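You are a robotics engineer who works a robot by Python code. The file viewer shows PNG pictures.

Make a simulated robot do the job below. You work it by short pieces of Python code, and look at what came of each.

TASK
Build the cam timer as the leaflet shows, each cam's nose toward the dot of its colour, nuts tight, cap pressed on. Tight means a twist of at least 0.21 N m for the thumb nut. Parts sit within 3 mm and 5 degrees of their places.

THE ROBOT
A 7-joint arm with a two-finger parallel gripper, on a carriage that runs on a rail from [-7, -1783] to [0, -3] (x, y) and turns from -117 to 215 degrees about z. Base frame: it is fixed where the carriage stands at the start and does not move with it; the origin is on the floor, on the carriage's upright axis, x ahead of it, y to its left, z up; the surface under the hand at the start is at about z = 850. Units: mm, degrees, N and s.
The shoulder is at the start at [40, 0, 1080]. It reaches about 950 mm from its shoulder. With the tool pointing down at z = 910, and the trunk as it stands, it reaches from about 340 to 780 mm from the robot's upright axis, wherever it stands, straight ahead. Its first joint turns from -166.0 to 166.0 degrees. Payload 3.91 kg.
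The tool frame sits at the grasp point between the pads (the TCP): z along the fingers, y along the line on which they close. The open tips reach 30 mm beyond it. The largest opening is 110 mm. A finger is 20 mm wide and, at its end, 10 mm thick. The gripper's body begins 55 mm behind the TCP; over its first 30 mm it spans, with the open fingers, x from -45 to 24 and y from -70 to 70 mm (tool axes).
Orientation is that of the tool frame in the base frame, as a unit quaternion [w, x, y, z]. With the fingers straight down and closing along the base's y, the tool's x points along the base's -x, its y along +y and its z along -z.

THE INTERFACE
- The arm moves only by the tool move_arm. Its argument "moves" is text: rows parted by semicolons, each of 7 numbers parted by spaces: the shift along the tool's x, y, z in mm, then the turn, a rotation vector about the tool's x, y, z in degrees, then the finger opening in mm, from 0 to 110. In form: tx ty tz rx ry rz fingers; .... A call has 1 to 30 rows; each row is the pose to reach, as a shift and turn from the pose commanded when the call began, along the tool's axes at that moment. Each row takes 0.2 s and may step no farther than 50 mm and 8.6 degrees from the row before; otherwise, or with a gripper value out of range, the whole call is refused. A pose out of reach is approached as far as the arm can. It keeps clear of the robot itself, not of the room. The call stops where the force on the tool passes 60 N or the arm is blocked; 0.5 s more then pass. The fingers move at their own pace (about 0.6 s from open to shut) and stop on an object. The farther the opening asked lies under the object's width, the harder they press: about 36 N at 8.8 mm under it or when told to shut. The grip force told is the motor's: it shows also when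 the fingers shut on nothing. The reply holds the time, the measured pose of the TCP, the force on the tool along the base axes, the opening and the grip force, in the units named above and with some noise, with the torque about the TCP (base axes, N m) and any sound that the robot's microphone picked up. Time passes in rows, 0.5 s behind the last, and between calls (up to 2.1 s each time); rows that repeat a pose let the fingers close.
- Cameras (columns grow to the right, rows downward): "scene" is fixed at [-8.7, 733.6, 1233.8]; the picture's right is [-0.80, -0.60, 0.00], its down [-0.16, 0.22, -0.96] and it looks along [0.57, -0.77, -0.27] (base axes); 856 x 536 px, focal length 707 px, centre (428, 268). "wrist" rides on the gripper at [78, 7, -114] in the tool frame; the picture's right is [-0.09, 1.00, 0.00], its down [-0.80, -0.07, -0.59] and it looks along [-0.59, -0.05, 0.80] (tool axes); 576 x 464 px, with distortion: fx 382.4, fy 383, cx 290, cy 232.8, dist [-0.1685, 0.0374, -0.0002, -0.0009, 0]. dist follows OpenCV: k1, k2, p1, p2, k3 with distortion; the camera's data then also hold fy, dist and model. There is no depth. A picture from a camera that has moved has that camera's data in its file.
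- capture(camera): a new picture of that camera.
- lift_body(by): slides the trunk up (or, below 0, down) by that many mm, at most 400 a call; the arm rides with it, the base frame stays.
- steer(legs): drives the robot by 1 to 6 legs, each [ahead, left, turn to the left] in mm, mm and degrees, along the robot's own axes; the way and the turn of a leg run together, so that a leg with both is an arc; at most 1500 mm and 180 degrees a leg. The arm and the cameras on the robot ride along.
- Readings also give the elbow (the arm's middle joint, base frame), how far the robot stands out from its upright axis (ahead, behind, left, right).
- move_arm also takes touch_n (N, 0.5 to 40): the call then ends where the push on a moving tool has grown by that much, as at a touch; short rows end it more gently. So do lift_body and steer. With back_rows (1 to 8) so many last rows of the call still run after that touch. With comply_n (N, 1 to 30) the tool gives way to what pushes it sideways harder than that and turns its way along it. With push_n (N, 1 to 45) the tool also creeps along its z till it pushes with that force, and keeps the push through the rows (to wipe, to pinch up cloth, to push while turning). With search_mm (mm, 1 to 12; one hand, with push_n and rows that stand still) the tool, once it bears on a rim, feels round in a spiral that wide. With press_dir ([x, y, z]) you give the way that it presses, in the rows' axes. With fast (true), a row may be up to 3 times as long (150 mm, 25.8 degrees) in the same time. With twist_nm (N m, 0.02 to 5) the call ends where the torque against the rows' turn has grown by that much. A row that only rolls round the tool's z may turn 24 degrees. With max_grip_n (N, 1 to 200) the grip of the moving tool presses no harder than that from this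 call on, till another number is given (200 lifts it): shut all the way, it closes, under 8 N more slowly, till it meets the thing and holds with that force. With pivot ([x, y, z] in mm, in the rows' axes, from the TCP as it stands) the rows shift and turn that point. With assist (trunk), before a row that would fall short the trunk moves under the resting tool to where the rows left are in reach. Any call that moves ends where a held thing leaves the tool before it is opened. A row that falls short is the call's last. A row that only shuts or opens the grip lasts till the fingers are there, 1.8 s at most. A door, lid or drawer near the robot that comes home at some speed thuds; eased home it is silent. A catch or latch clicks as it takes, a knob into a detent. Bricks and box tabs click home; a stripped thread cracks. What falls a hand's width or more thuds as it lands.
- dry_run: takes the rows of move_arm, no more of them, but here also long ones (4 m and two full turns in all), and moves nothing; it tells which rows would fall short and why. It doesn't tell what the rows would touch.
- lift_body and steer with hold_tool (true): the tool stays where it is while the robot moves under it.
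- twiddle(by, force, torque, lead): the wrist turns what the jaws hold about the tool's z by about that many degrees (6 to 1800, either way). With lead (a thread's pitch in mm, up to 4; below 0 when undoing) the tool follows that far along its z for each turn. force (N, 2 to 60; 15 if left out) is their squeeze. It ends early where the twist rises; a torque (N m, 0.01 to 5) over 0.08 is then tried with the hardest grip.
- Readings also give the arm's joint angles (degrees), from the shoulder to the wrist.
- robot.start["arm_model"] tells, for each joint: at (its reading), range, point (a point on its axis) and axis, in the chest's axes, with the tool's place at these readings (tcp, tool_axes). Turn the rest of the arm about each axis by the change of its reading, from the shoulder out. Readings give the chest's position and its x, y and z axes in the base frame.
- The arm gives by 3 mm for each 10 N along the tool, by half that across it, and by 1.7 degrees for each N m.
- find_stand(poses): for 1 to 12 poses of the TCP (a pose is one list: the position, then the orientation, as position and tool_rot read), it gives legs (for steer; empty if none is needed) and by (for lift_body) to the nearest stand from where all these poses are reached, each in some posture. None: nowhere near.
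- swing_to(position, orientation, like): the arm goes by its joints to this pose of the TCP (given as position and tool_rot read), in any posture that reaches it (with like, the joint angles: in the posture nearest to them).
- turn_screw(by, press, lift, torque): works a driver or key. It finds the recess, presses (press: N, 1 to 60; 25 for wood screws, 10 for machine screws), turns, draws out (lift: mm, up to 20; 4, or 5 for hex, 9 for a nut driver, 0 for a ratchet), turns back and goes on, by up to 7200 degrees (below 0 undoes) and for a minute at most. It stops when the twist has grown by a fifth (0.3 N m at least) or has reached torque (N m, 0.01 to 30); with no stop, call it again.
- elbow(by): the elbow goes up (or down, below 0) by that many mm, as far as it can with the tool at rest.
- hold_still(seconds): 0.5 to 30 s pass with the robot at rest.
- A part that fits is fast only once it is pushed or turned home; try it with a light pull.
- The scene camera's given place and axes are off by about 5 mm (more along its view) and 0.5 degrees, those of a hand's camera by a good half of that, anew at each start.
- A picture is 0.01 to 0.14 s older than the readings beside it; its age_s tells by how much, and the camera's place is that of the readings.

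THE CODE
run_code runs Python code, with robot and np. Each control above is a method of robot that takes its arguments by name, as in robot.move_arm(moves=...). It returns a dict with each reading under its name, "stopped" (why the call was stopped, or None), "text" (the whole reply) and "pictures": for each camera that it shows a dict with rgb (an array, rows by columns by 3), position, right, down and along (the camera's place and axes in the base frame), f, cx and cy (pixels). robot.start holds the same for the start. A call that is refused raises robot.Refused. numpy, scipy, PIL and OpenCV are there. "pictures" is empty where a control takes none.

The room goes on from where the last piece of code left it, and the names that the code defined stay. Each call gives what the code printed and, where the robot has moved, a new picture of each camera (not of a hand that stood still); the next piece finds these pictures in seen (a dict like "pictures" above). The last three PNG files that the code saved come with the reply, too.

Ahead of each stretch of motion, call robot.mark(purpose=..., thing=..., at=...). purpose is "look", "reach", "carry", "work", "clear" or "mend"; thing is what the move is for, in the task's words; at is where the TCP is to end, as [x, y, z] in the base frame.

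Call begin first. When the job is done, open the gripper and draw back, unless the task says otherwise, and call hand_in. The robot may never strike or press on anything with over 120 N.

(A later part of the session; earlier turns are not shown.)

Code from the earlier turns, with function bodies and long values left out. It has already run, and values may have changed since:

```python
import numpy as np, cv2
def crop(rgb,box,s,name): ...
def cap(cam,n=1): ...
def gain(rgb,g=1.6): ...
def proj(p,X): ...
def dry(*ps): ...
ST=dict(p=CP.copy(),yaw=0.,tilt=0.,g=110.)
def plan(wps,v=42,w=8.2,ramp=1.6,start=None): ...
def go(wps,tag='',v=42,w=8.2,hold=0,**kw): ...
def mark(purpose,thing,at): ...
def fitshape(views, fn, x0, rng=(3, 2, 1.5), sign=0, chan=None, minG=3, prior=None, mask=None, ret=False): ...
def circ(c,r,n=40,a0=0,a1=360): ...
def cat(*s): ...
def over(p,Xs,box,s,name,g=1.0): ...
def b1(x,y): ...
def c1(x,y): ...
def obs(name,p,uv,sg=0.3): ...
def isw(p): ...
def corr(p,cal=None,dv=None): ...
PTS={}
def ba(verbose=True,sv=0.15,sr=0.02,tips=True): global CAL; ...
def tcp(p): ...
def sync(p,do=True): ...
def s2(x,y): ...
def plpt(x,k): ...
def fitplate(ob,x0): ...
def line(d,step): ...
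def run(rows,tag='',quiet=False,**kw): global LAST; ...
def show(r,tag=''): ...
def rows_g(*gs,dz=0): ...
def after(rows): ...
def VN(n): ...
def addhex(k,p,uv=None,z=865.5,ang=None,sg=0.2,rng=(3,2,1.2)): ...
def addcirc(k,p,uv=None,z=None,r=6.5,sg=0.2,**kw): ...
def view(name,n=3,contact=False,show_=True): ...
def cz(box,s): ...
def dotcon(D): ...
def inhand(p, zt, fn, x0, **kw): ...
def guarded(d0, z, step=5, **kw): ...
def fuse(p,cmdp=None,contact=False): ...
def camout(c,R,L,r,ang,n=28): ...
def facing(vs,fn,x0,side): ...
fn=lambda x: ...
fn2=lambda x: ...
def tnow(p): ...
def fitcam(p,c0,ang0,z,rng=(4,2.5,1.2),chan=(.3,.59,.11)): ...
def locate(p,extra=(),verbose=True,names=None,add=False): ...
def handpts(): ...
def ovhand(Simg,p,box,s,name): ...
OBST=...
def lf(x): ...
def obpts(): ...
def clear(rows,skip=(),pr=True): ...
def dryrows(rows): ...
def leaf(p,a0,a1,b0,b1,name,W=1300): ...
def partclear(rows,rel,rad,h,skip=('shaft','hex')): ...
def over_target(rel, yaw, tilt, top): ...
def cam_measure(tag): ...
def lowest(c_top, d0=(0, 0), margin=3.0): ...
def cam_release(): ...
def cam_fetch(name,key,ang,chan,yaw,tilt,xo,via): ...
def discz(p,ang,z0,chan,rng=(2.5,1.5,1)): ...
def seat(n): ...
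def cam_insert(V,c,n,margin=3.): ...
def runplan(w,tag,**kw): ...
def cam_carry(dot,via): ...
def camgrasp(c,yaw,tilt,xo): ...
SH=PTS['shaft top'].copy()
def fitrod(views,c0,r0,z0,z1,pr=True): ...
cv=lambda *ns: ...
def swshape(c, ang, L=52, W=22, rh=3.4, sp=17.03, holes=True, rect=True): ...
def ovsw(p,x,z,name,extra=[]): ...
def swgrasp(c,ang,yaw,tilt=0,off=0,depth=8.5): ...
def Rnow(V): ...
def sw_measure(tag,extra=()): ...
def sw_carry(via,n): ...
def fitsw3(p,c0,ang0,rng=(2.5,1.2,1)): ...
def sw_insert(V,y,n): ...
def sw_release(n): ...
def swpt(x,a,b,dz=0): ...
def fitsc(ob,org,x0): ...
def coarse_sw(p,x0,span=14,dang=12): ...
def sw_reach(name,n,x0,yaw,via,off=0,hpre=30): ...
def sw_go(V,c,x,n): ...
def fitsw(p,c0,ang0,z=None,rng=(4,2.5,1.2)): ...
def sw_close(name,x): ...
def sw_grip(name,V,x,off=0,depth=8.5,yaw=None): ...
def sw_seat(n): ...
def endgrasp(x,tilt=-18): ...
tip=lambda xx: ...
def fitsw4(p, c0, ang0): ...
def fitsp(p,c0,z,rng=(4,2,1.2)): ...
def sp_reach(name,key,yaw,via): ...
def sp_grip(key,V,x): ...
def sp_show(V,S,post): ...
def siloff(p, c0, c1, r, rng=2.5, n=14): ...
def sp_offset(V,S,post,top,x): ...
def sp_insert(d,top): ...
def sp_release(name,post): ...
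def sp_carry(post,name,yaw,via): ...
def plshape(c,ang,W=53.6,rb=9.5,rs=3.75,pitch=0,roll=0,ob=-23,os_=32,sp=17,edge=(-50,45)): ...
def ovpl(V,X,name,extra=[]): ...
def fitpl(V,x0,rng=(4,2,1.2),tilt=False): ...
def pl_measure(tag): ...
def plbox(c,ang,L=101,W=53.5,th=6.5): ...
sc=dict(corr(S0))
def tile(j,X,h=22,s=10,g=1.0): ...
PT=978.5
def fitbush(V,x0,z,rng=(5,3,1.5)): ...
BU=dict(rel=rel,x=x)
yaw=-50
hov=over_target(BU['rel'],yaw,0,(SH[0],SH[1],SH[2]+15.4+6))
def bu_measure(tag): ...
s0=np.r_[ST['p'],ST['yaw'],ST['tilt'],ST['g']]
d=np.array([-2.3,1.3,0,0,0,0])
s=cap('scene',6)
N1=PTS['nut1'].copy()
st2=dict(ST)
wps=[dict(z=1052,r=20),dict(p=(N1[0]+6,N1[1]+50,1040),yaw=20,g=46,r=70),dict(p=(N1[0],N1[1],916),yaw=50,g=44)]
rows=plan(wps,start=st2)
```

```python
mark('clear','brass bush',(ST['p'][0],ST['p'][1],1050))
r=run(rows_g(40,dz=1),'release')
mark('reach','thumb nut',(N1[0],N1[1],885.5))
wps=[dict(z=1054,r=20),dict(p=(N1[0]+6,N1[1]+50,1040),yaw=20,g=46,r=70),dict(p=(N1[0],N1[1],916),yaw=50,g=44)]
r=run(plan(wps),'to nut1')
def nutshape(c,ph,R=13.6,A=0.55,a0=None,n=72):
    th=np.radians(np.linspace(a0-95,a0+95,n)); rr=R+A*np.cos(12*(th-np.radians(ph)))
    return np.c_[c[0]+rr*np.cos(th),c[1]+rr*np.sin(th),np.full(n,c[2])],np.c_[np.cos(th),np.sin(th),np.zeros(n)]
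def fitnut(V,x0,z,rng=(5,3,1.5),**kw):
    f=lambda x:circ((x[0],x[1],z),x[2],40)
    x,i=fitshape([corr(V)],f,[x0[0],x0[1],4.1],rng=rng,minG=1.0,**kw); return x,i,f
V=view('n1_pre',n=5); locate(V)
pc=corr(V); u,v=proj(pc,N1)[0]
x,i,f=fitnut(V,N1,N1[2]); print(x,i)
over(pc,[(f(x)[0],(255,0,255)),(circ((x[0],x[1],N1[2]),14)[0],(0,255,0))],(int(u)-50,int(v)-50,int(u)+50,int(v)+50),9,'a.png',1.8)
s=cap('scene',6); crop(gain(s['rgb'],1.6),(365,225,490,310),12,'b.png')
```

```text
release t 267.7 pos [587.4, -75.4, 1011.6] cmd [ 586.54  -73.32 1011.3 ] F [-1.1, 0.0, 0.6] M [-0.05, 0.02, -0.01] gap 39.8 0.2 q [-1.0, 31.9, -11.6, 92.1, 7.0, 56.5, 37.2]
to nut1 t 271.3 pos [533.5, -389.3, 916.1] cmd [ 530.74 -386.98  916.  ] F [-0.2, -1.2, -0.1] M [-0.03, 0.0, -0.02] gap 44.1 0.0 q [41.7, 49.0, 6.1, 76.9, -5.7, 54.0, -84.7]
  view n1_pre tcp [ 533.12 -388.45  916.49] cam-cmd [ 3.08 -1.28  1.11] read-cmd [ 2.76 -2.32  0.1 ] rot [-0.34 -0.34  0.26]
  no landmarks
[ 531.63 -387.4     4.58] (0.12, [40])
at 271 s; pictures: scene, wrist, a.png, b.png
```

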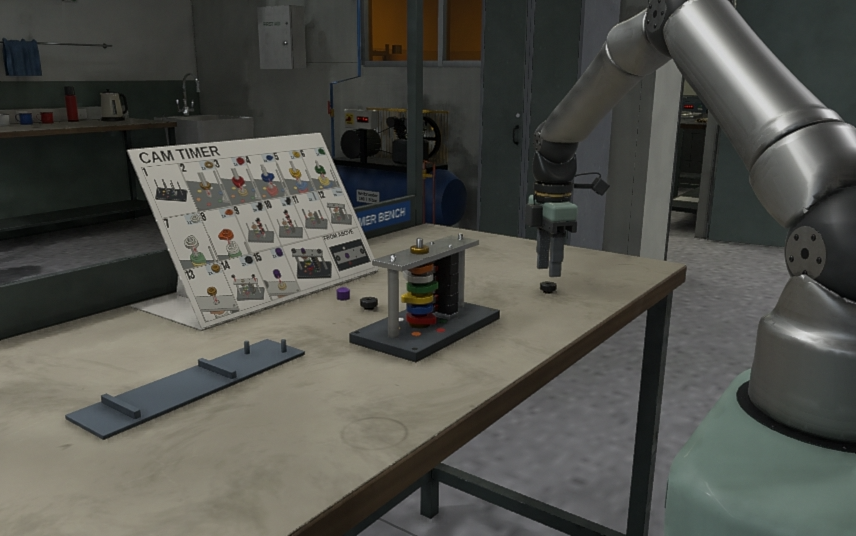

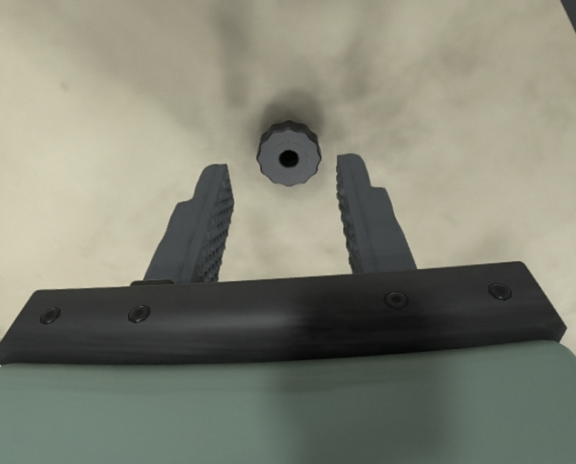

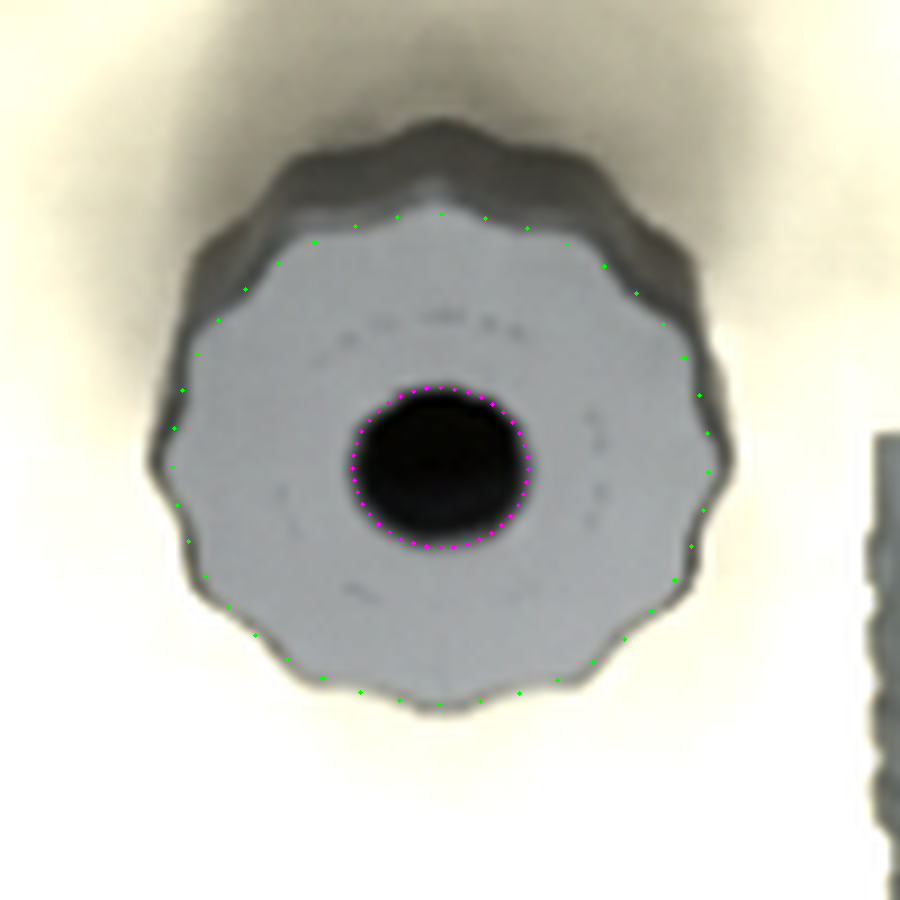

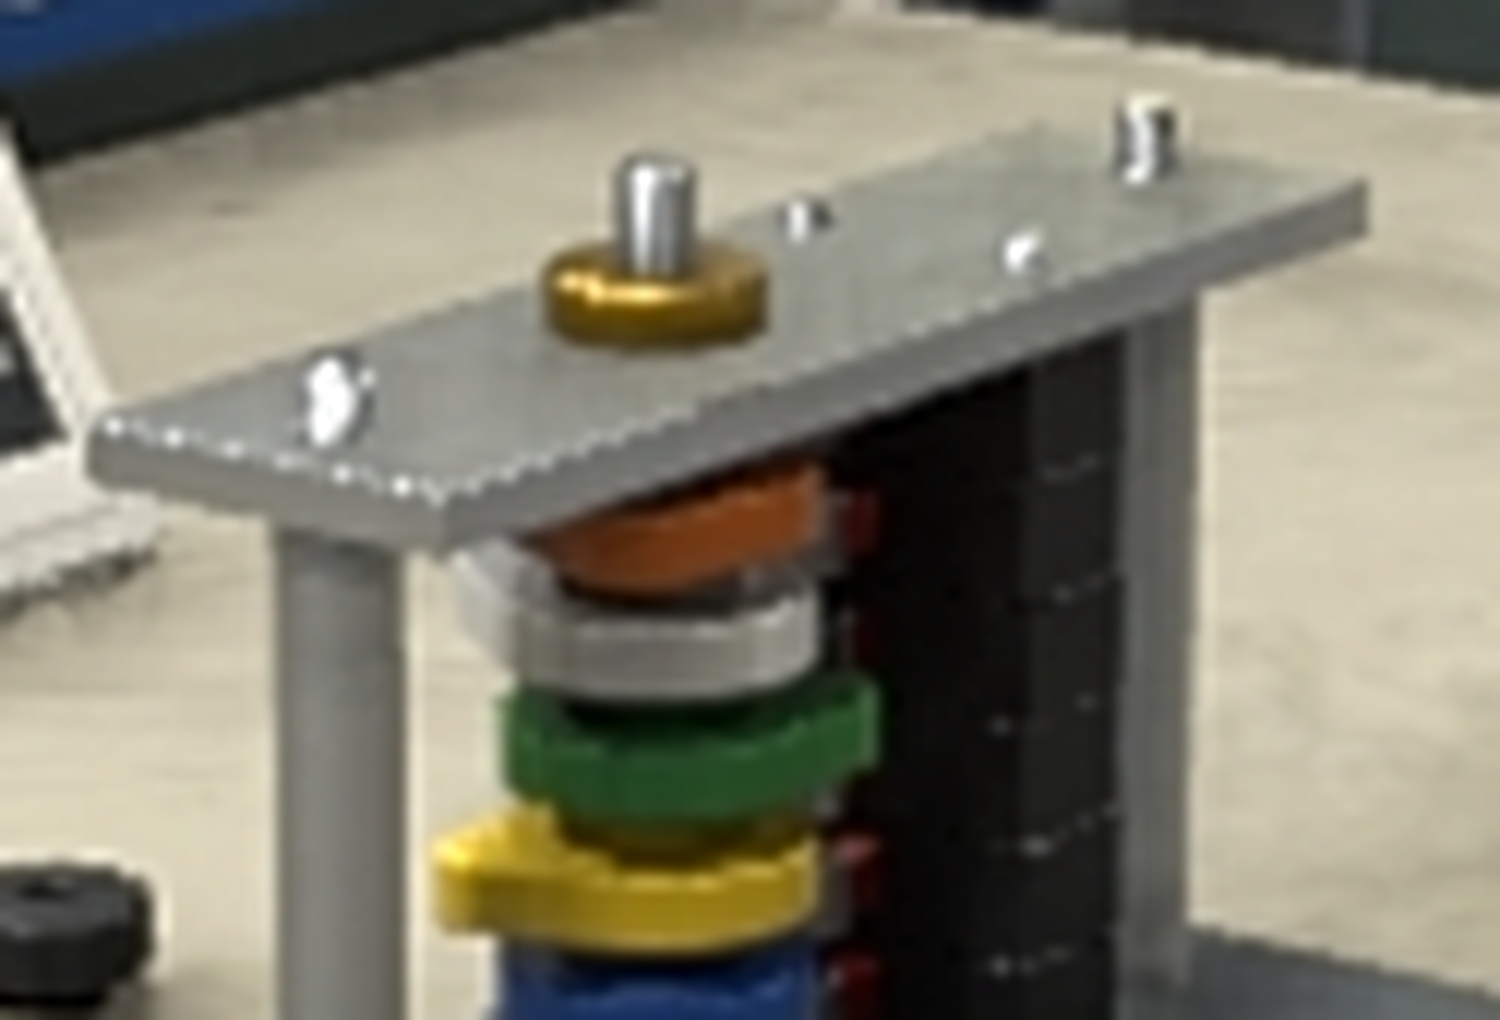

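```python
def lobes(V,c,ph0=None):
    a=V['st']['yaw']; pc=corr(V); best=None
    for ph in (np.arange(0,30,5) if ph0 is None else [ph0]):
        y,i=fitshape([pc],lambda y:nutshape(c,y[0],y[1],y[2],a0=a),[ph,14.6,0.5],rng=(2,1.5),prior=[0,0,0])
        if y[2]<0: y[0]+=15; y[2]*=-1
        if best is None or i[0]<best[1][0]: best=(y,i)
    best[0][0]%=30; return best
y,i=lobes(V,np.r_[x[:2],N1[2]]); print(y,i)
yaw=min([y[0]+15+30*k for k in range(-3,6)],key=lambda a:abs(a-60)); print(yaw)
e=np.r_[x[:2],885.6]-tnow(V); print(e); tgt=ST['p']+e
Vpre=V
r=go([dict(p=tgt+(0,0,13),yaw=yaw,r=6),dict(p=tgt,g=40)],'down',v=14)
V=view('n1_at',n=5); x,i,f=fitnut(V,x,N1[2]); rel=V['R'].T@(np.r_[x[:2],N1[2]]-V['tcp']); print(x,i,rel)
y,i=lobes(V,np.r_[x[:2],N1[2]]); print(y,i)
pc=corr(V); u,v=proj(pc,N1)[0]; over(pc,[(f(x)[0],(255,0,255)),(nutshape(np.r_[x[:2],N1[2]],*y,a0=yaw)[0],(0,255,0))],(int(u)-80,int(v)-60,int(u)+80,int(v)+60),7,'a.png',1.6)
s=cap('scene',6); u,v=proj(sc,N1)[0]; crop(gain(s['rgb'],1.6),(int(u)-30,int(v)-30,int(u)+30,int(v)+20),14,'b.png')
```

```text
[15.63 14.61  0.42] (0.21, [71])
60.63208107554359
[ -1.49   1.05 -30.89]
down t 272.6 pos [532.4, -387.6, 886.2] cmd [ 529.25 -385.93  885.11] F [-0.1, -0.3, 0.8] M [0.0, 0.0, -0.02] gap 44.1 0.1 q [43.0, 51.7, 8.3, 77.4, -8.4, 51.2, -93.5]
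  view n1_at tcp [ 532.52 -387.29  886.16] cam-cmd [ 4.86 -1.67  1.48] read-cmd [ 3.15 -1.67  1.09] rot [-0.18 -0.23  0.14]
[ 531.02 -387.27    4.67] (0.05, [40]) [ 0.7   1.41 19.55]
[15.26 14.48  0.39] (0.4, [69])
at 273 s; pictures: scene, wrist, a.png, b.png
```

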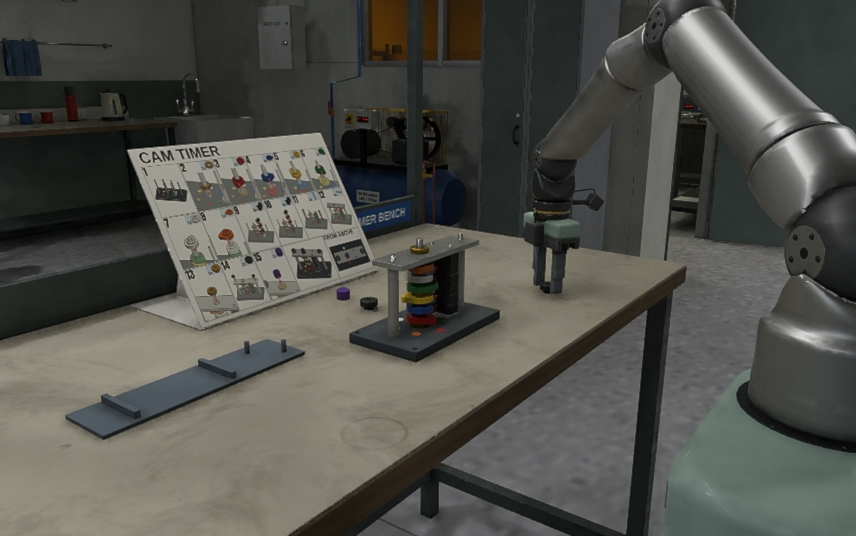

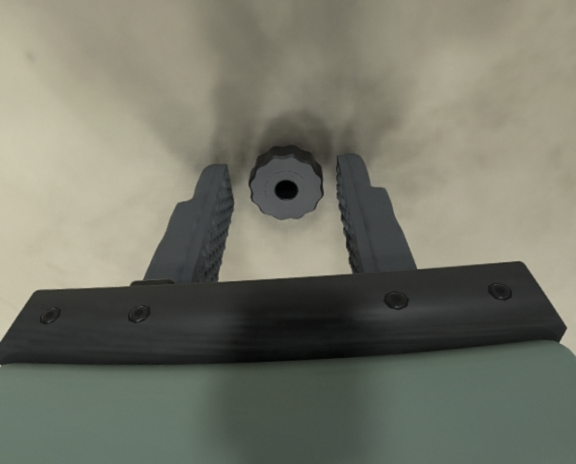

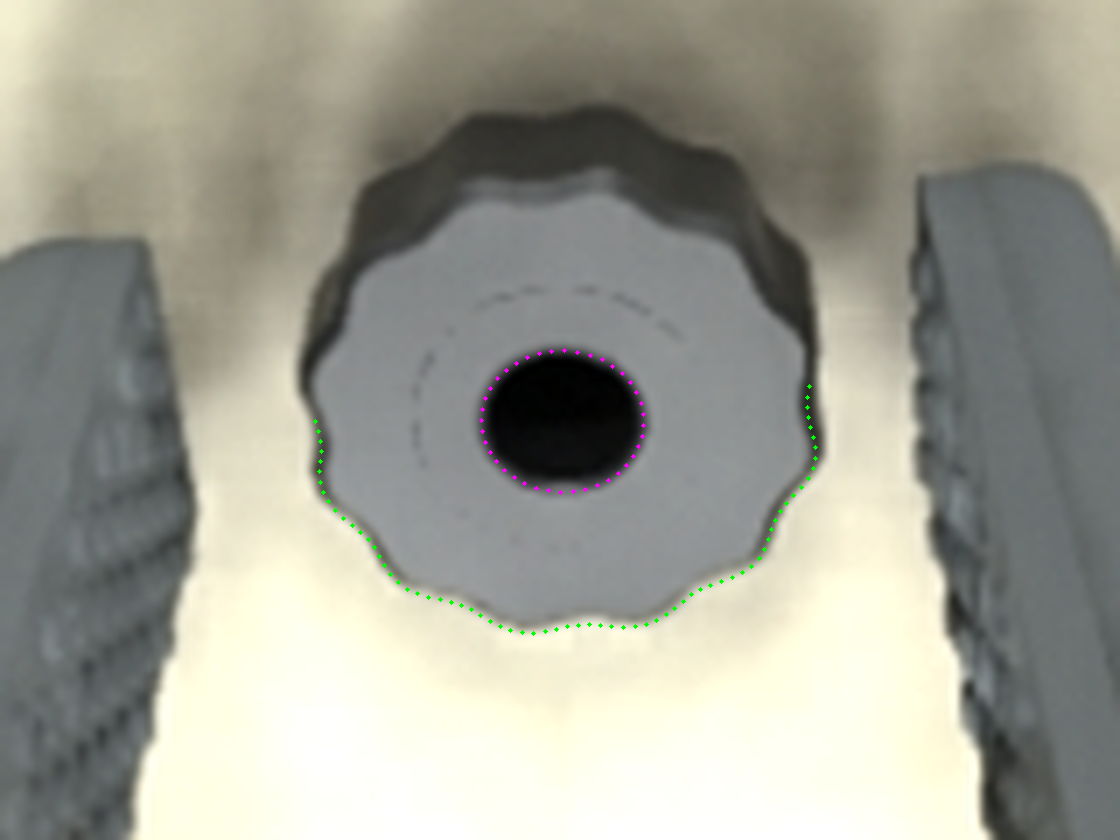

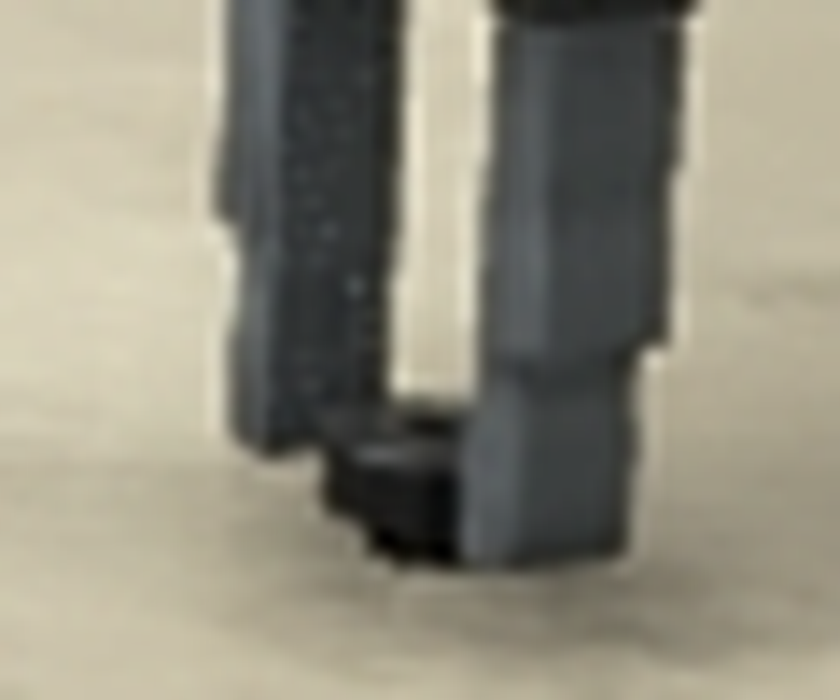

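```python
Vat=V; d=V['R']@np.array([0.6,1.2,0])
r=go([dict(d=(d[0],d[1],-0.4),g=20)],'grip',max_grip_n=22,hold=1)
V=view('n1_grip',n=5); x,i,f=fitnut(V,x,N1[2]); rel=V['R'].T@(np.r_[x[:2],N1[2]]-V['tcp']); print(x,i,rel)
y,i=lobes(V,np.r_[x[:2],N1[2]]); print(y,i)
pc=corr(V); u,v=proj(pc,N1)[0]; over(pc,[(f(x)[0],(255,0,255)),(nutshape(np.r_[x[:2],N1[2]],*y,a0=yaw)[0],(0,255,0))],(int(u)-80,int(v)-60,int(u)+80,int(v)+60),7,'a.png',1.6)
# nut height from scene + wrist rays
for nm,Vv in (('pre',Vpre),('at',Vat),('grip',V)):
    for z in(865.6,866.6,867.6):
        xx,i,_=fitnut(Vv,x,z); yy,j=lobes(Vv,np.r_[xx[:2],z],15); print(nm,z,xx,yy)
NU=dict(rel=rel)
```

```text
grip t 273.7 pos [530.8, -388.2, 887.2] cmd [ 527.91 -385.86  884.71] F [1.0, 0.4, 2.3] M [-0.02, -0.05, 0.0] gap 28.5 21.0 q [43.2, 51.5, 8.3, 77.8, -8.3, 50.9, -93.6]
  view n1_grip tcp [ 530.89 -387.82  886.42] cam-cmd [ 4.4  -2.46  1.7 ] read-cmd [ 2.89 -2.34  2.49] rot [-0.24 -0.36  0.01]
[ 530.89 -388.01    4.7 ] (0.07, [40]) [ 0.15  0.05 19.82]
[15.68 14.43  0.35] (0.3, [63])
pre 865.6 [ 531.98 -387.07    4.61] [15.63 14.7   0.42]
pre 866.6 [ 531.63 -387.4     4.58] [15.63 14.61  0.42]
pre 867.6 [ 531.29 -387.72    4.55] [15.63 14.52  0.42]
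at 865.6 [ 531.36 -386.8     4.71] [15.28 14.58  0.4 ]
at 866.6 [ 531.03 -387.27    4.67] [15.28 14.47  0.4 ]
at 867.6 [ 530.69 -387.73    4.64] [15.28 14.37  0.4 ]
grip 865.6 [ 531.25 -387.55    4.73] [15.79 14.51  0.4 ]
grip 866.6 [ 530.89 -388.01    4.7 ] [15.79 14.4   0.39]
grip 867.6 [ 530.54 -388.47    4.66] [15.79 14.3   0.39]
at 274 s; pictures: scene, wrist, a.png
```

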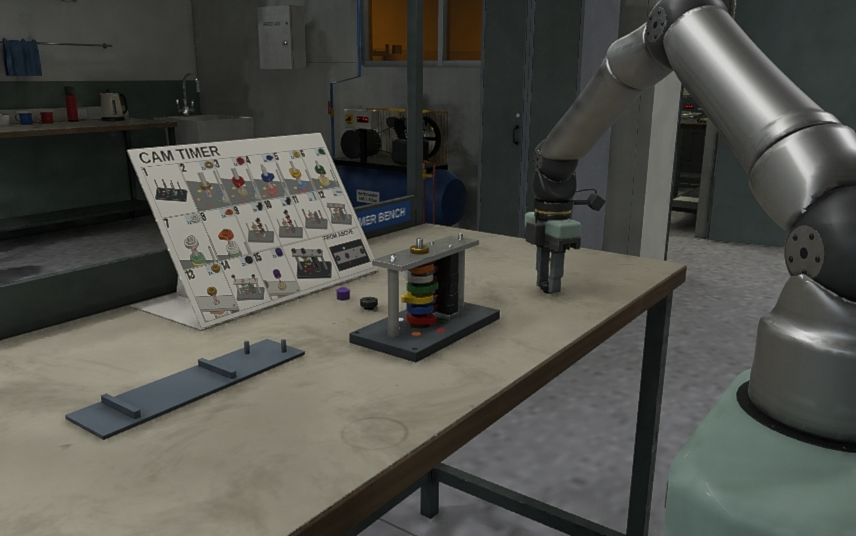

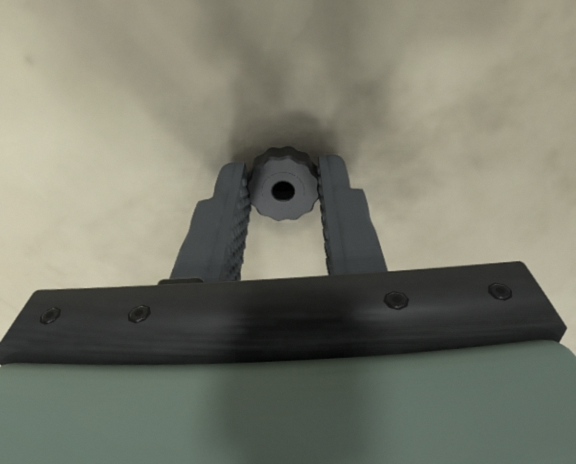

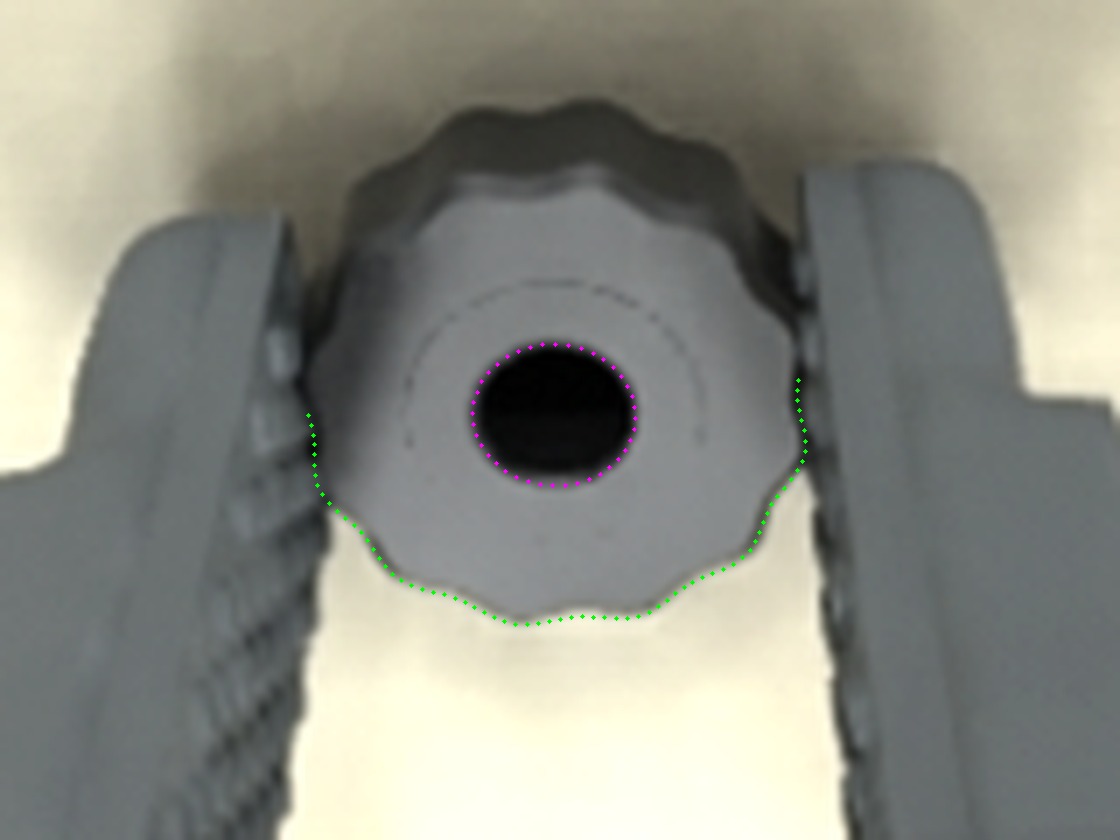

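```python
NH=16.4
def nut_measure(tag,post,fit=True):
    V=view('nut'+tag,n=5); locate(V); t=tnow(V); c=t+Rnow(V)@NU['rel']
    x,i,f=fitnut(V,c,c[2],rng=(2,1.2)); print('pred',c,'fit',x,i,'to post',np.array(post[:2])-x[:2])
    pc=corr(V)
    over(pc,[(f(x)[0],(255,0,255)),(circ((post[0],post[1],PT),4.7)[0],(0,255,0)),(circ((post[0],post[1],988),4)[0],(255,0,0)),(plbox((589.7,-98.7,PT),-90.35,L=99.5,th=0),(0,128,255))],(200,60,370,250),6,'a.png',1.2)
    s=cap('scene',6); sc['rgb']=s['rgb']; u,v=proj(sc,(post[0],post[1],995))[0]; crop(gain(s['rgb'],1.8),(int(u)-25,int(v)-30,int(u)+25,int(v)+20),16,'b.png')
    return V,x
PR_=np.array([589.3,-183.7,988.]); PL_=np.array([590.37,-13.54,988.])
yaw=112; hov=over_target(NU['rel'],yaw,0,PR_+(0,0,NH+6))
mark('carry','thumb nut',hov-(0,0,8))
wps=[dict(z=935,yaw=64,r=25),dict(p=(555,-310,1050),yaw=90,r=60),dict(p=hov+(0,0,17),yaw=yaw,r=12),dict(p=hov)]
rows=plan(wps); clear(rows); partclear(rows,NU['rel'],15,NH,skip=()); print(len(rows), dryrows(rows))
r=run(rows,'carry')
V,x=nut_measure('1_over',PR_)
```

```text
clearance {'postR': (13.6, 'f1', 8), 'rodf': (38.0, 'f2', 8), 'spR': (29.7, 'f2', 8), 'pl4': (39.1, 'f2', 8), 'pl5': (25.1, 'f2', 8), 'pl6': (21.7, 'f2', 8), 'pl7': (21.7, 'f1', 8), 'plc2': (21.9, 'f1', 8), 'plc3': (22.4, 'f2', 8)}
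  part clearance {'postR': 6.0, 'rodn': 39.6, 'rodf': 39.7, 'spR': 23.4, 'pl4': 36.2, 'pl5': 19.4, 'pl6': 15.5, 'pl7': 15.5, 'plc2': 17.4, 'plc3': 17.1}
10 every row is in reach
carry t 276.1 pos [588.9, -183.0, 1030.9] cmd [ 589.29 -183.54 1030.22] F [0.5, 0.2, -0.7] M [0.01, 0.03, 0.02] gap 28.5 21.7 q [33.6, 35.8, 23.3, 84.5, -15.2, 62.4, -119.7]
  view nut1_over tcp [ 589.55 -183.   1031.17] cam-cmd [1.03 0.78 1.64] read-cmd [-0.39  0.54  0.68] rot [-0.14 -0.39  0.28]
  located nut1_over ['scrC', 'scrD', 'nut2'] dv [ 0.69  0.24 -0.35  0.01 -0.03 -0.07] rms 0.53 tcp [ 590.24 -182.76 1030.82] err [0.95 0.78 0.6 ]
pred [ 590.4  -182.97 1011.  ] fit [ 590.57 -182.96    4.68] (0.08, [38]) to post [-1.27 -0.74]
at 276 s; pictures: scene, wrist, a.png, b.png
```

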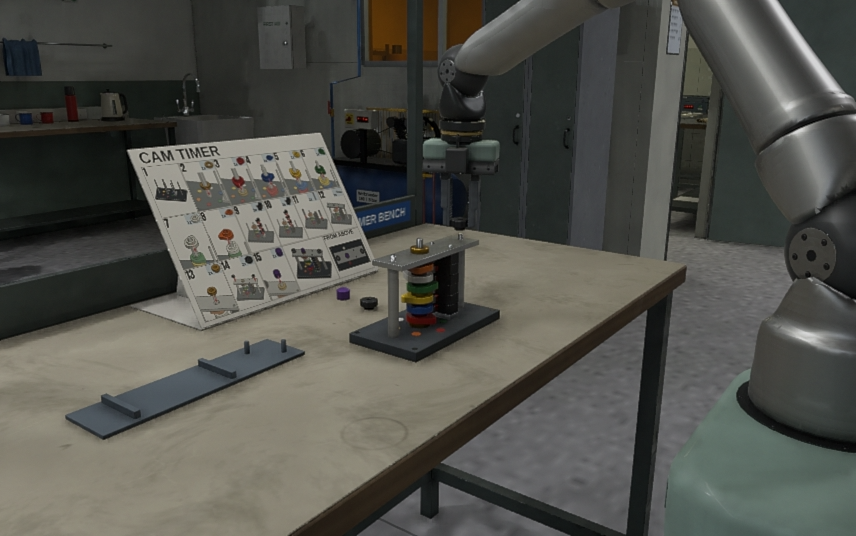

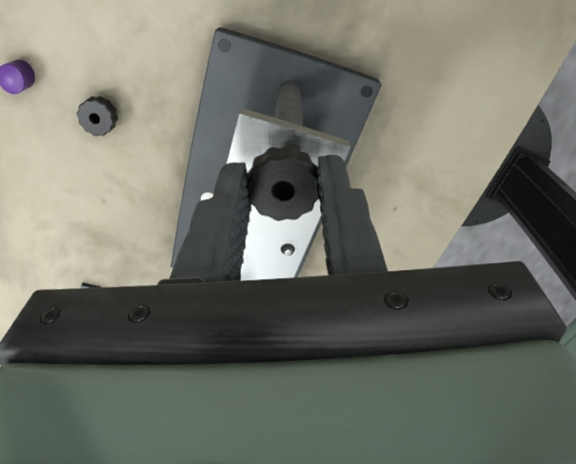

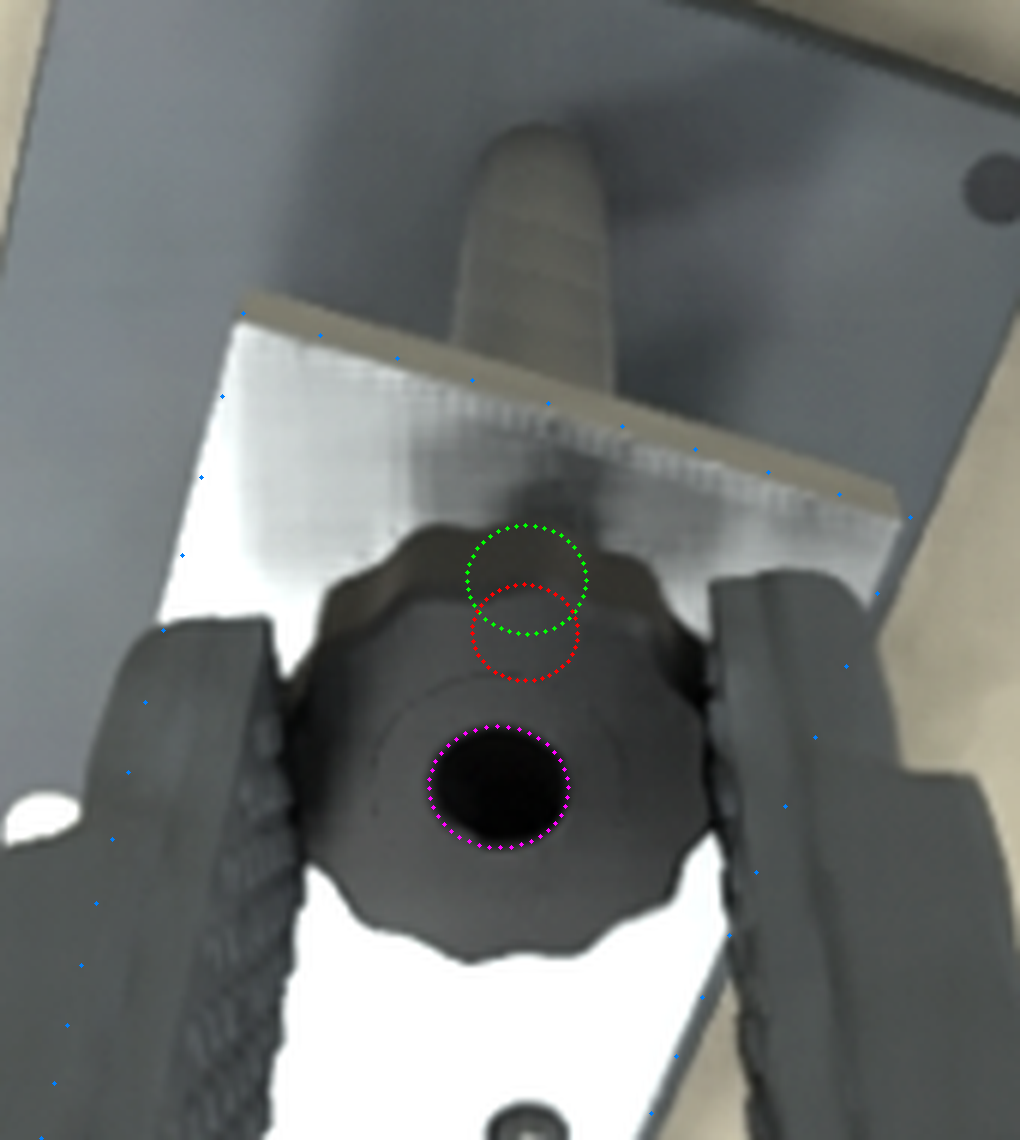

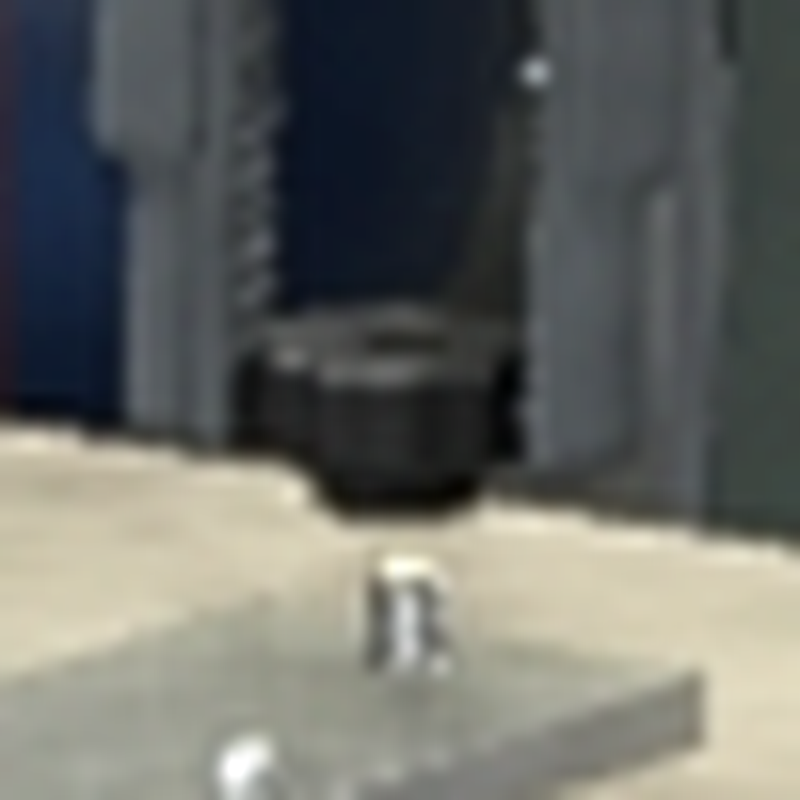

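```python
mark('carry','thumb nut',(PR_[0],PR_[1],1021))
s0=np.r_[ST['p'],ST['yaw'],ST['tilt'],ST['g']]; d=np.array([-1.0,-0.5,0,0,0,0])
rows=[]
for z in np.arange(1028.5,1011,-1.5):
    x=s0+d; x[2]=z; rows.append(x)
r=run(np.array(rows),'nut down',touch_n=3.5)
print(ST); V,x=nut_measure('1_low',PR_)
```

```text
nut down t 277.9 pos [589.6, -185.3, 1023.6] cmd [ 588.29 -184.04 1023.25] F [-0.6, 0.3, -0.4] M [0.01, 0.01, 0.0] gap 28.5 21.3 q [33.8, 36.2, 23.2, 85.0, -15.3, 61.5, -119.7]
   | stopped in row 7: the force on the tool changed by as much as was asked; the commanded pose now lies on the row's line, as far along as the tool got
{'p': array([ 588.29, -184.04, 1023.25]), 'yaw': np.float64(112.0), 'tilt': np.float64(0.0), 'g': np.float64(20.0)}
  view nut1_low tcp [ 589.89 -184.65 1023.39] cam-cmd [ 2.61 -0.23  0.  ] read-cmd [ 1.31 -1.26  0.35] rot [-0.07 -0.41  0.16]
  located nut1_low ['scrC', 'scrD', 'nut2'] dv [-0.19  0.15  0.34  0.03  0.02 -0.04] rms 0.58 tcp [ 589.7  -184.5  1023.73] err [ 1.41 -0.46  0.48]
pred [ 589.85 -184.67 1003.91] fit [ 589.88 -184.6     4.73] (0.08, [38]) to post [-0.58  0.9 ]
at 278 s; pictures: scene, wrist, a.png, b.png
```

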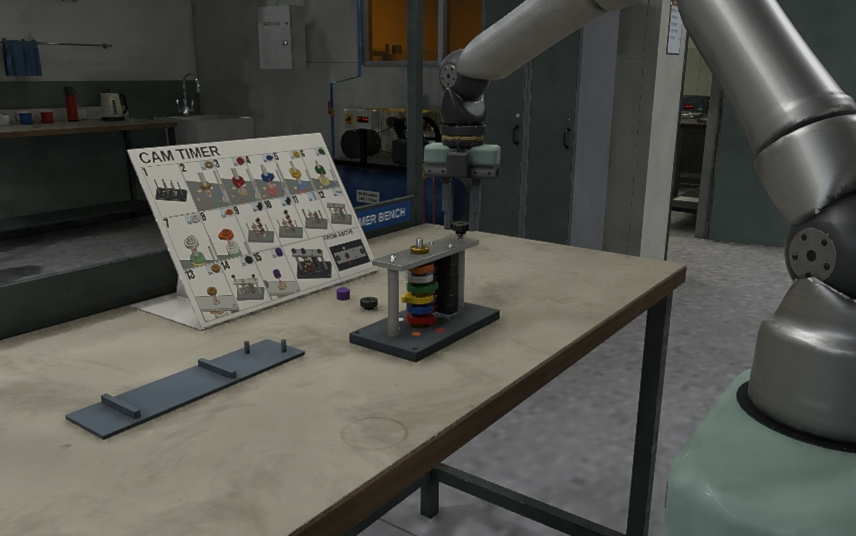

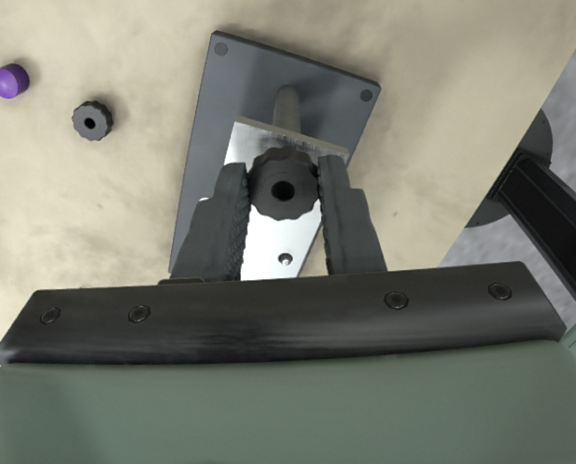

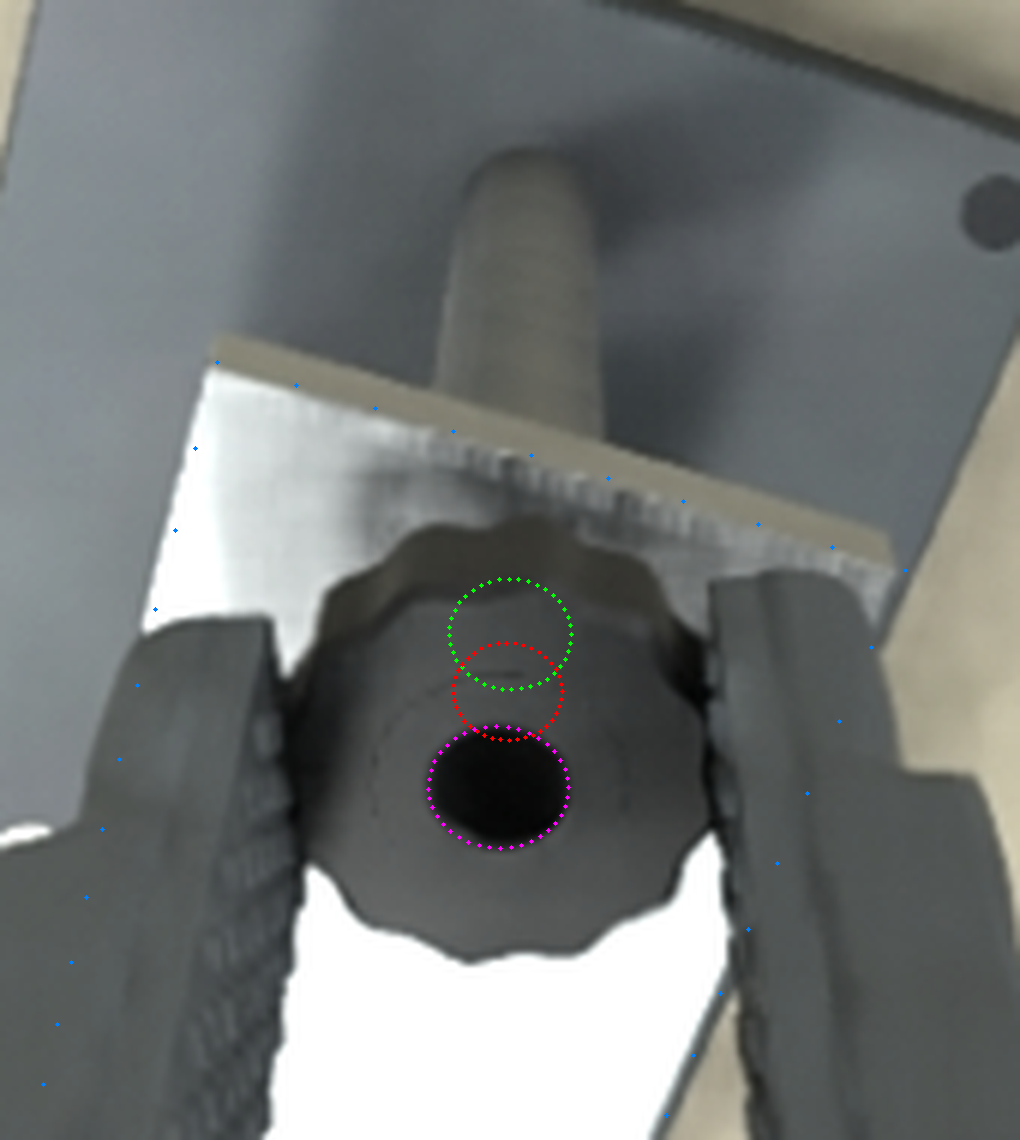

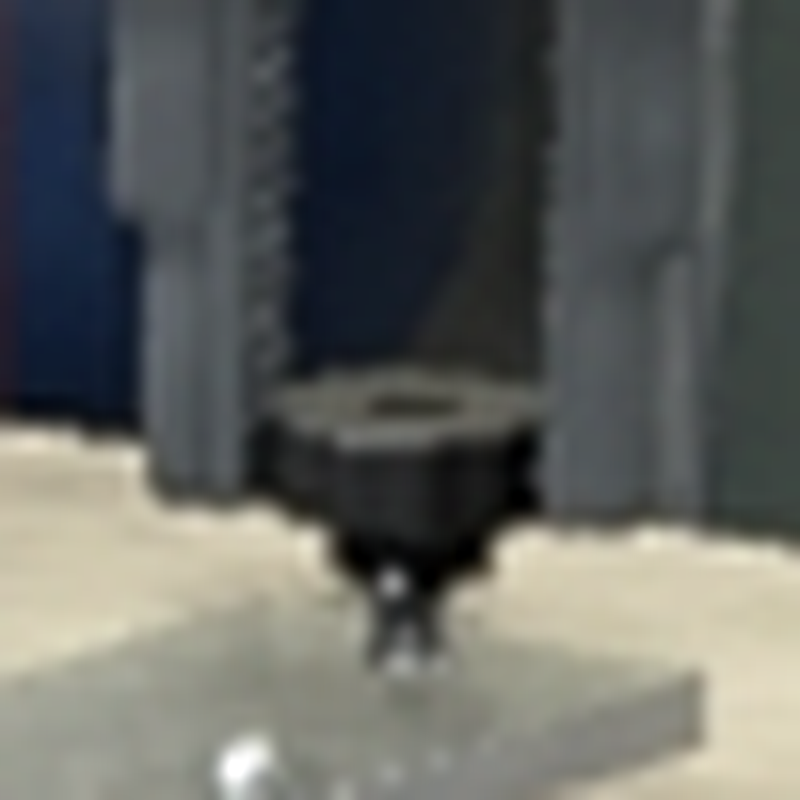

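```python
mark('work','thumb nut',(PR_[0],PR_[1],1022))
s0=np.r_[ST['p'],ST['yaw'],ST['tilt'],ST['g']]; d=np.array([-0.1,1.3,0,0,0,0]); p0=ST['p'].copy()
r=run(np.array([s0+d*.5,s0+d,s0+d,s0+d]),'centre',push_n=4)
print(r['text']); print(ST); ST['p'][:2]=(s0+d)[:2]
V,x=nut_measure('1_c',PR_)
```

```text
centre t 279.1 pos [588.3, -181.9, 1019.4] cmd [ 589.94 -183.35 1020.35] F [-0.3, 0.8, 0.3] M [0.02, 0.02, 0.0] gap 28.5 21.0 q [33.7, 36.3, 23.1, 85.4, -15.4, 61.0, -119.5]
   | mean force: [-0.21, 0.85, -0.8]
time: 279.1
position: [588.3, -181.9, 1019.4]
tool_rot: [-0.001, 0.829, -0.559, 0.003]
force: [-0.3, 0.8, 0.3]
mean force: [-0.21, 0.85, -0.8]
wrist_torque: [0.02, 0.02, 0.0]
finger_gap: 28.5
gripper_force: 21.0
joint angles: [33.7, 36.3, 23.1, 85.4, -15.4, 61.0, -119.5]
elbow: [259.3, -129.3, 1367.0]
joints allow a turn about the tool's z of: [340.0, -80.0]
trunk travel left (down, up): [-525.0, 65.0]
robot x, y, heading: [1.5, -3.3, -0.2]
stands out: [650.0, 209.0, 244.0, 1992.0]
chest position: [0.1, -2.0, 1079.9]
chest axes: [[1.0, -0.0032, 0.0], [0.0032, 1.0, 0.0], [0.0, 0.0, 1.0]]
{'p': array([ 589.94, -183.35, 1020.35]), 'yaw': np.float64(112.0), 'tilt': np.float64(0.0), 'g': np.float64(20.0)}
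  view nut1_c tcp [ 588.95 -182.65 1019.96] cam-cmd [ 1.75 -0.61  0.  ] read-cmd [ 0.11  0.84 -0.95] rot [-0.14 -0.44  0.25]
  located nut1_c ['scrC', 'scrD', 'nut2'] dv [ 0.15 -0.49  0.47 -0.02 -0.01 -0.09] rms 0.78 tcp [ 589.1  -183.14 1020.43] err [ 0.91 -0.4   0.08]
pred [ 589.26 -183.35 1000.61] fit [ 589.42 -183.44    4.71] (0.09, [38]) to post [-0.12 -0.26]
at 279 s; pictures: scene, wrist, a.png, b.png
```

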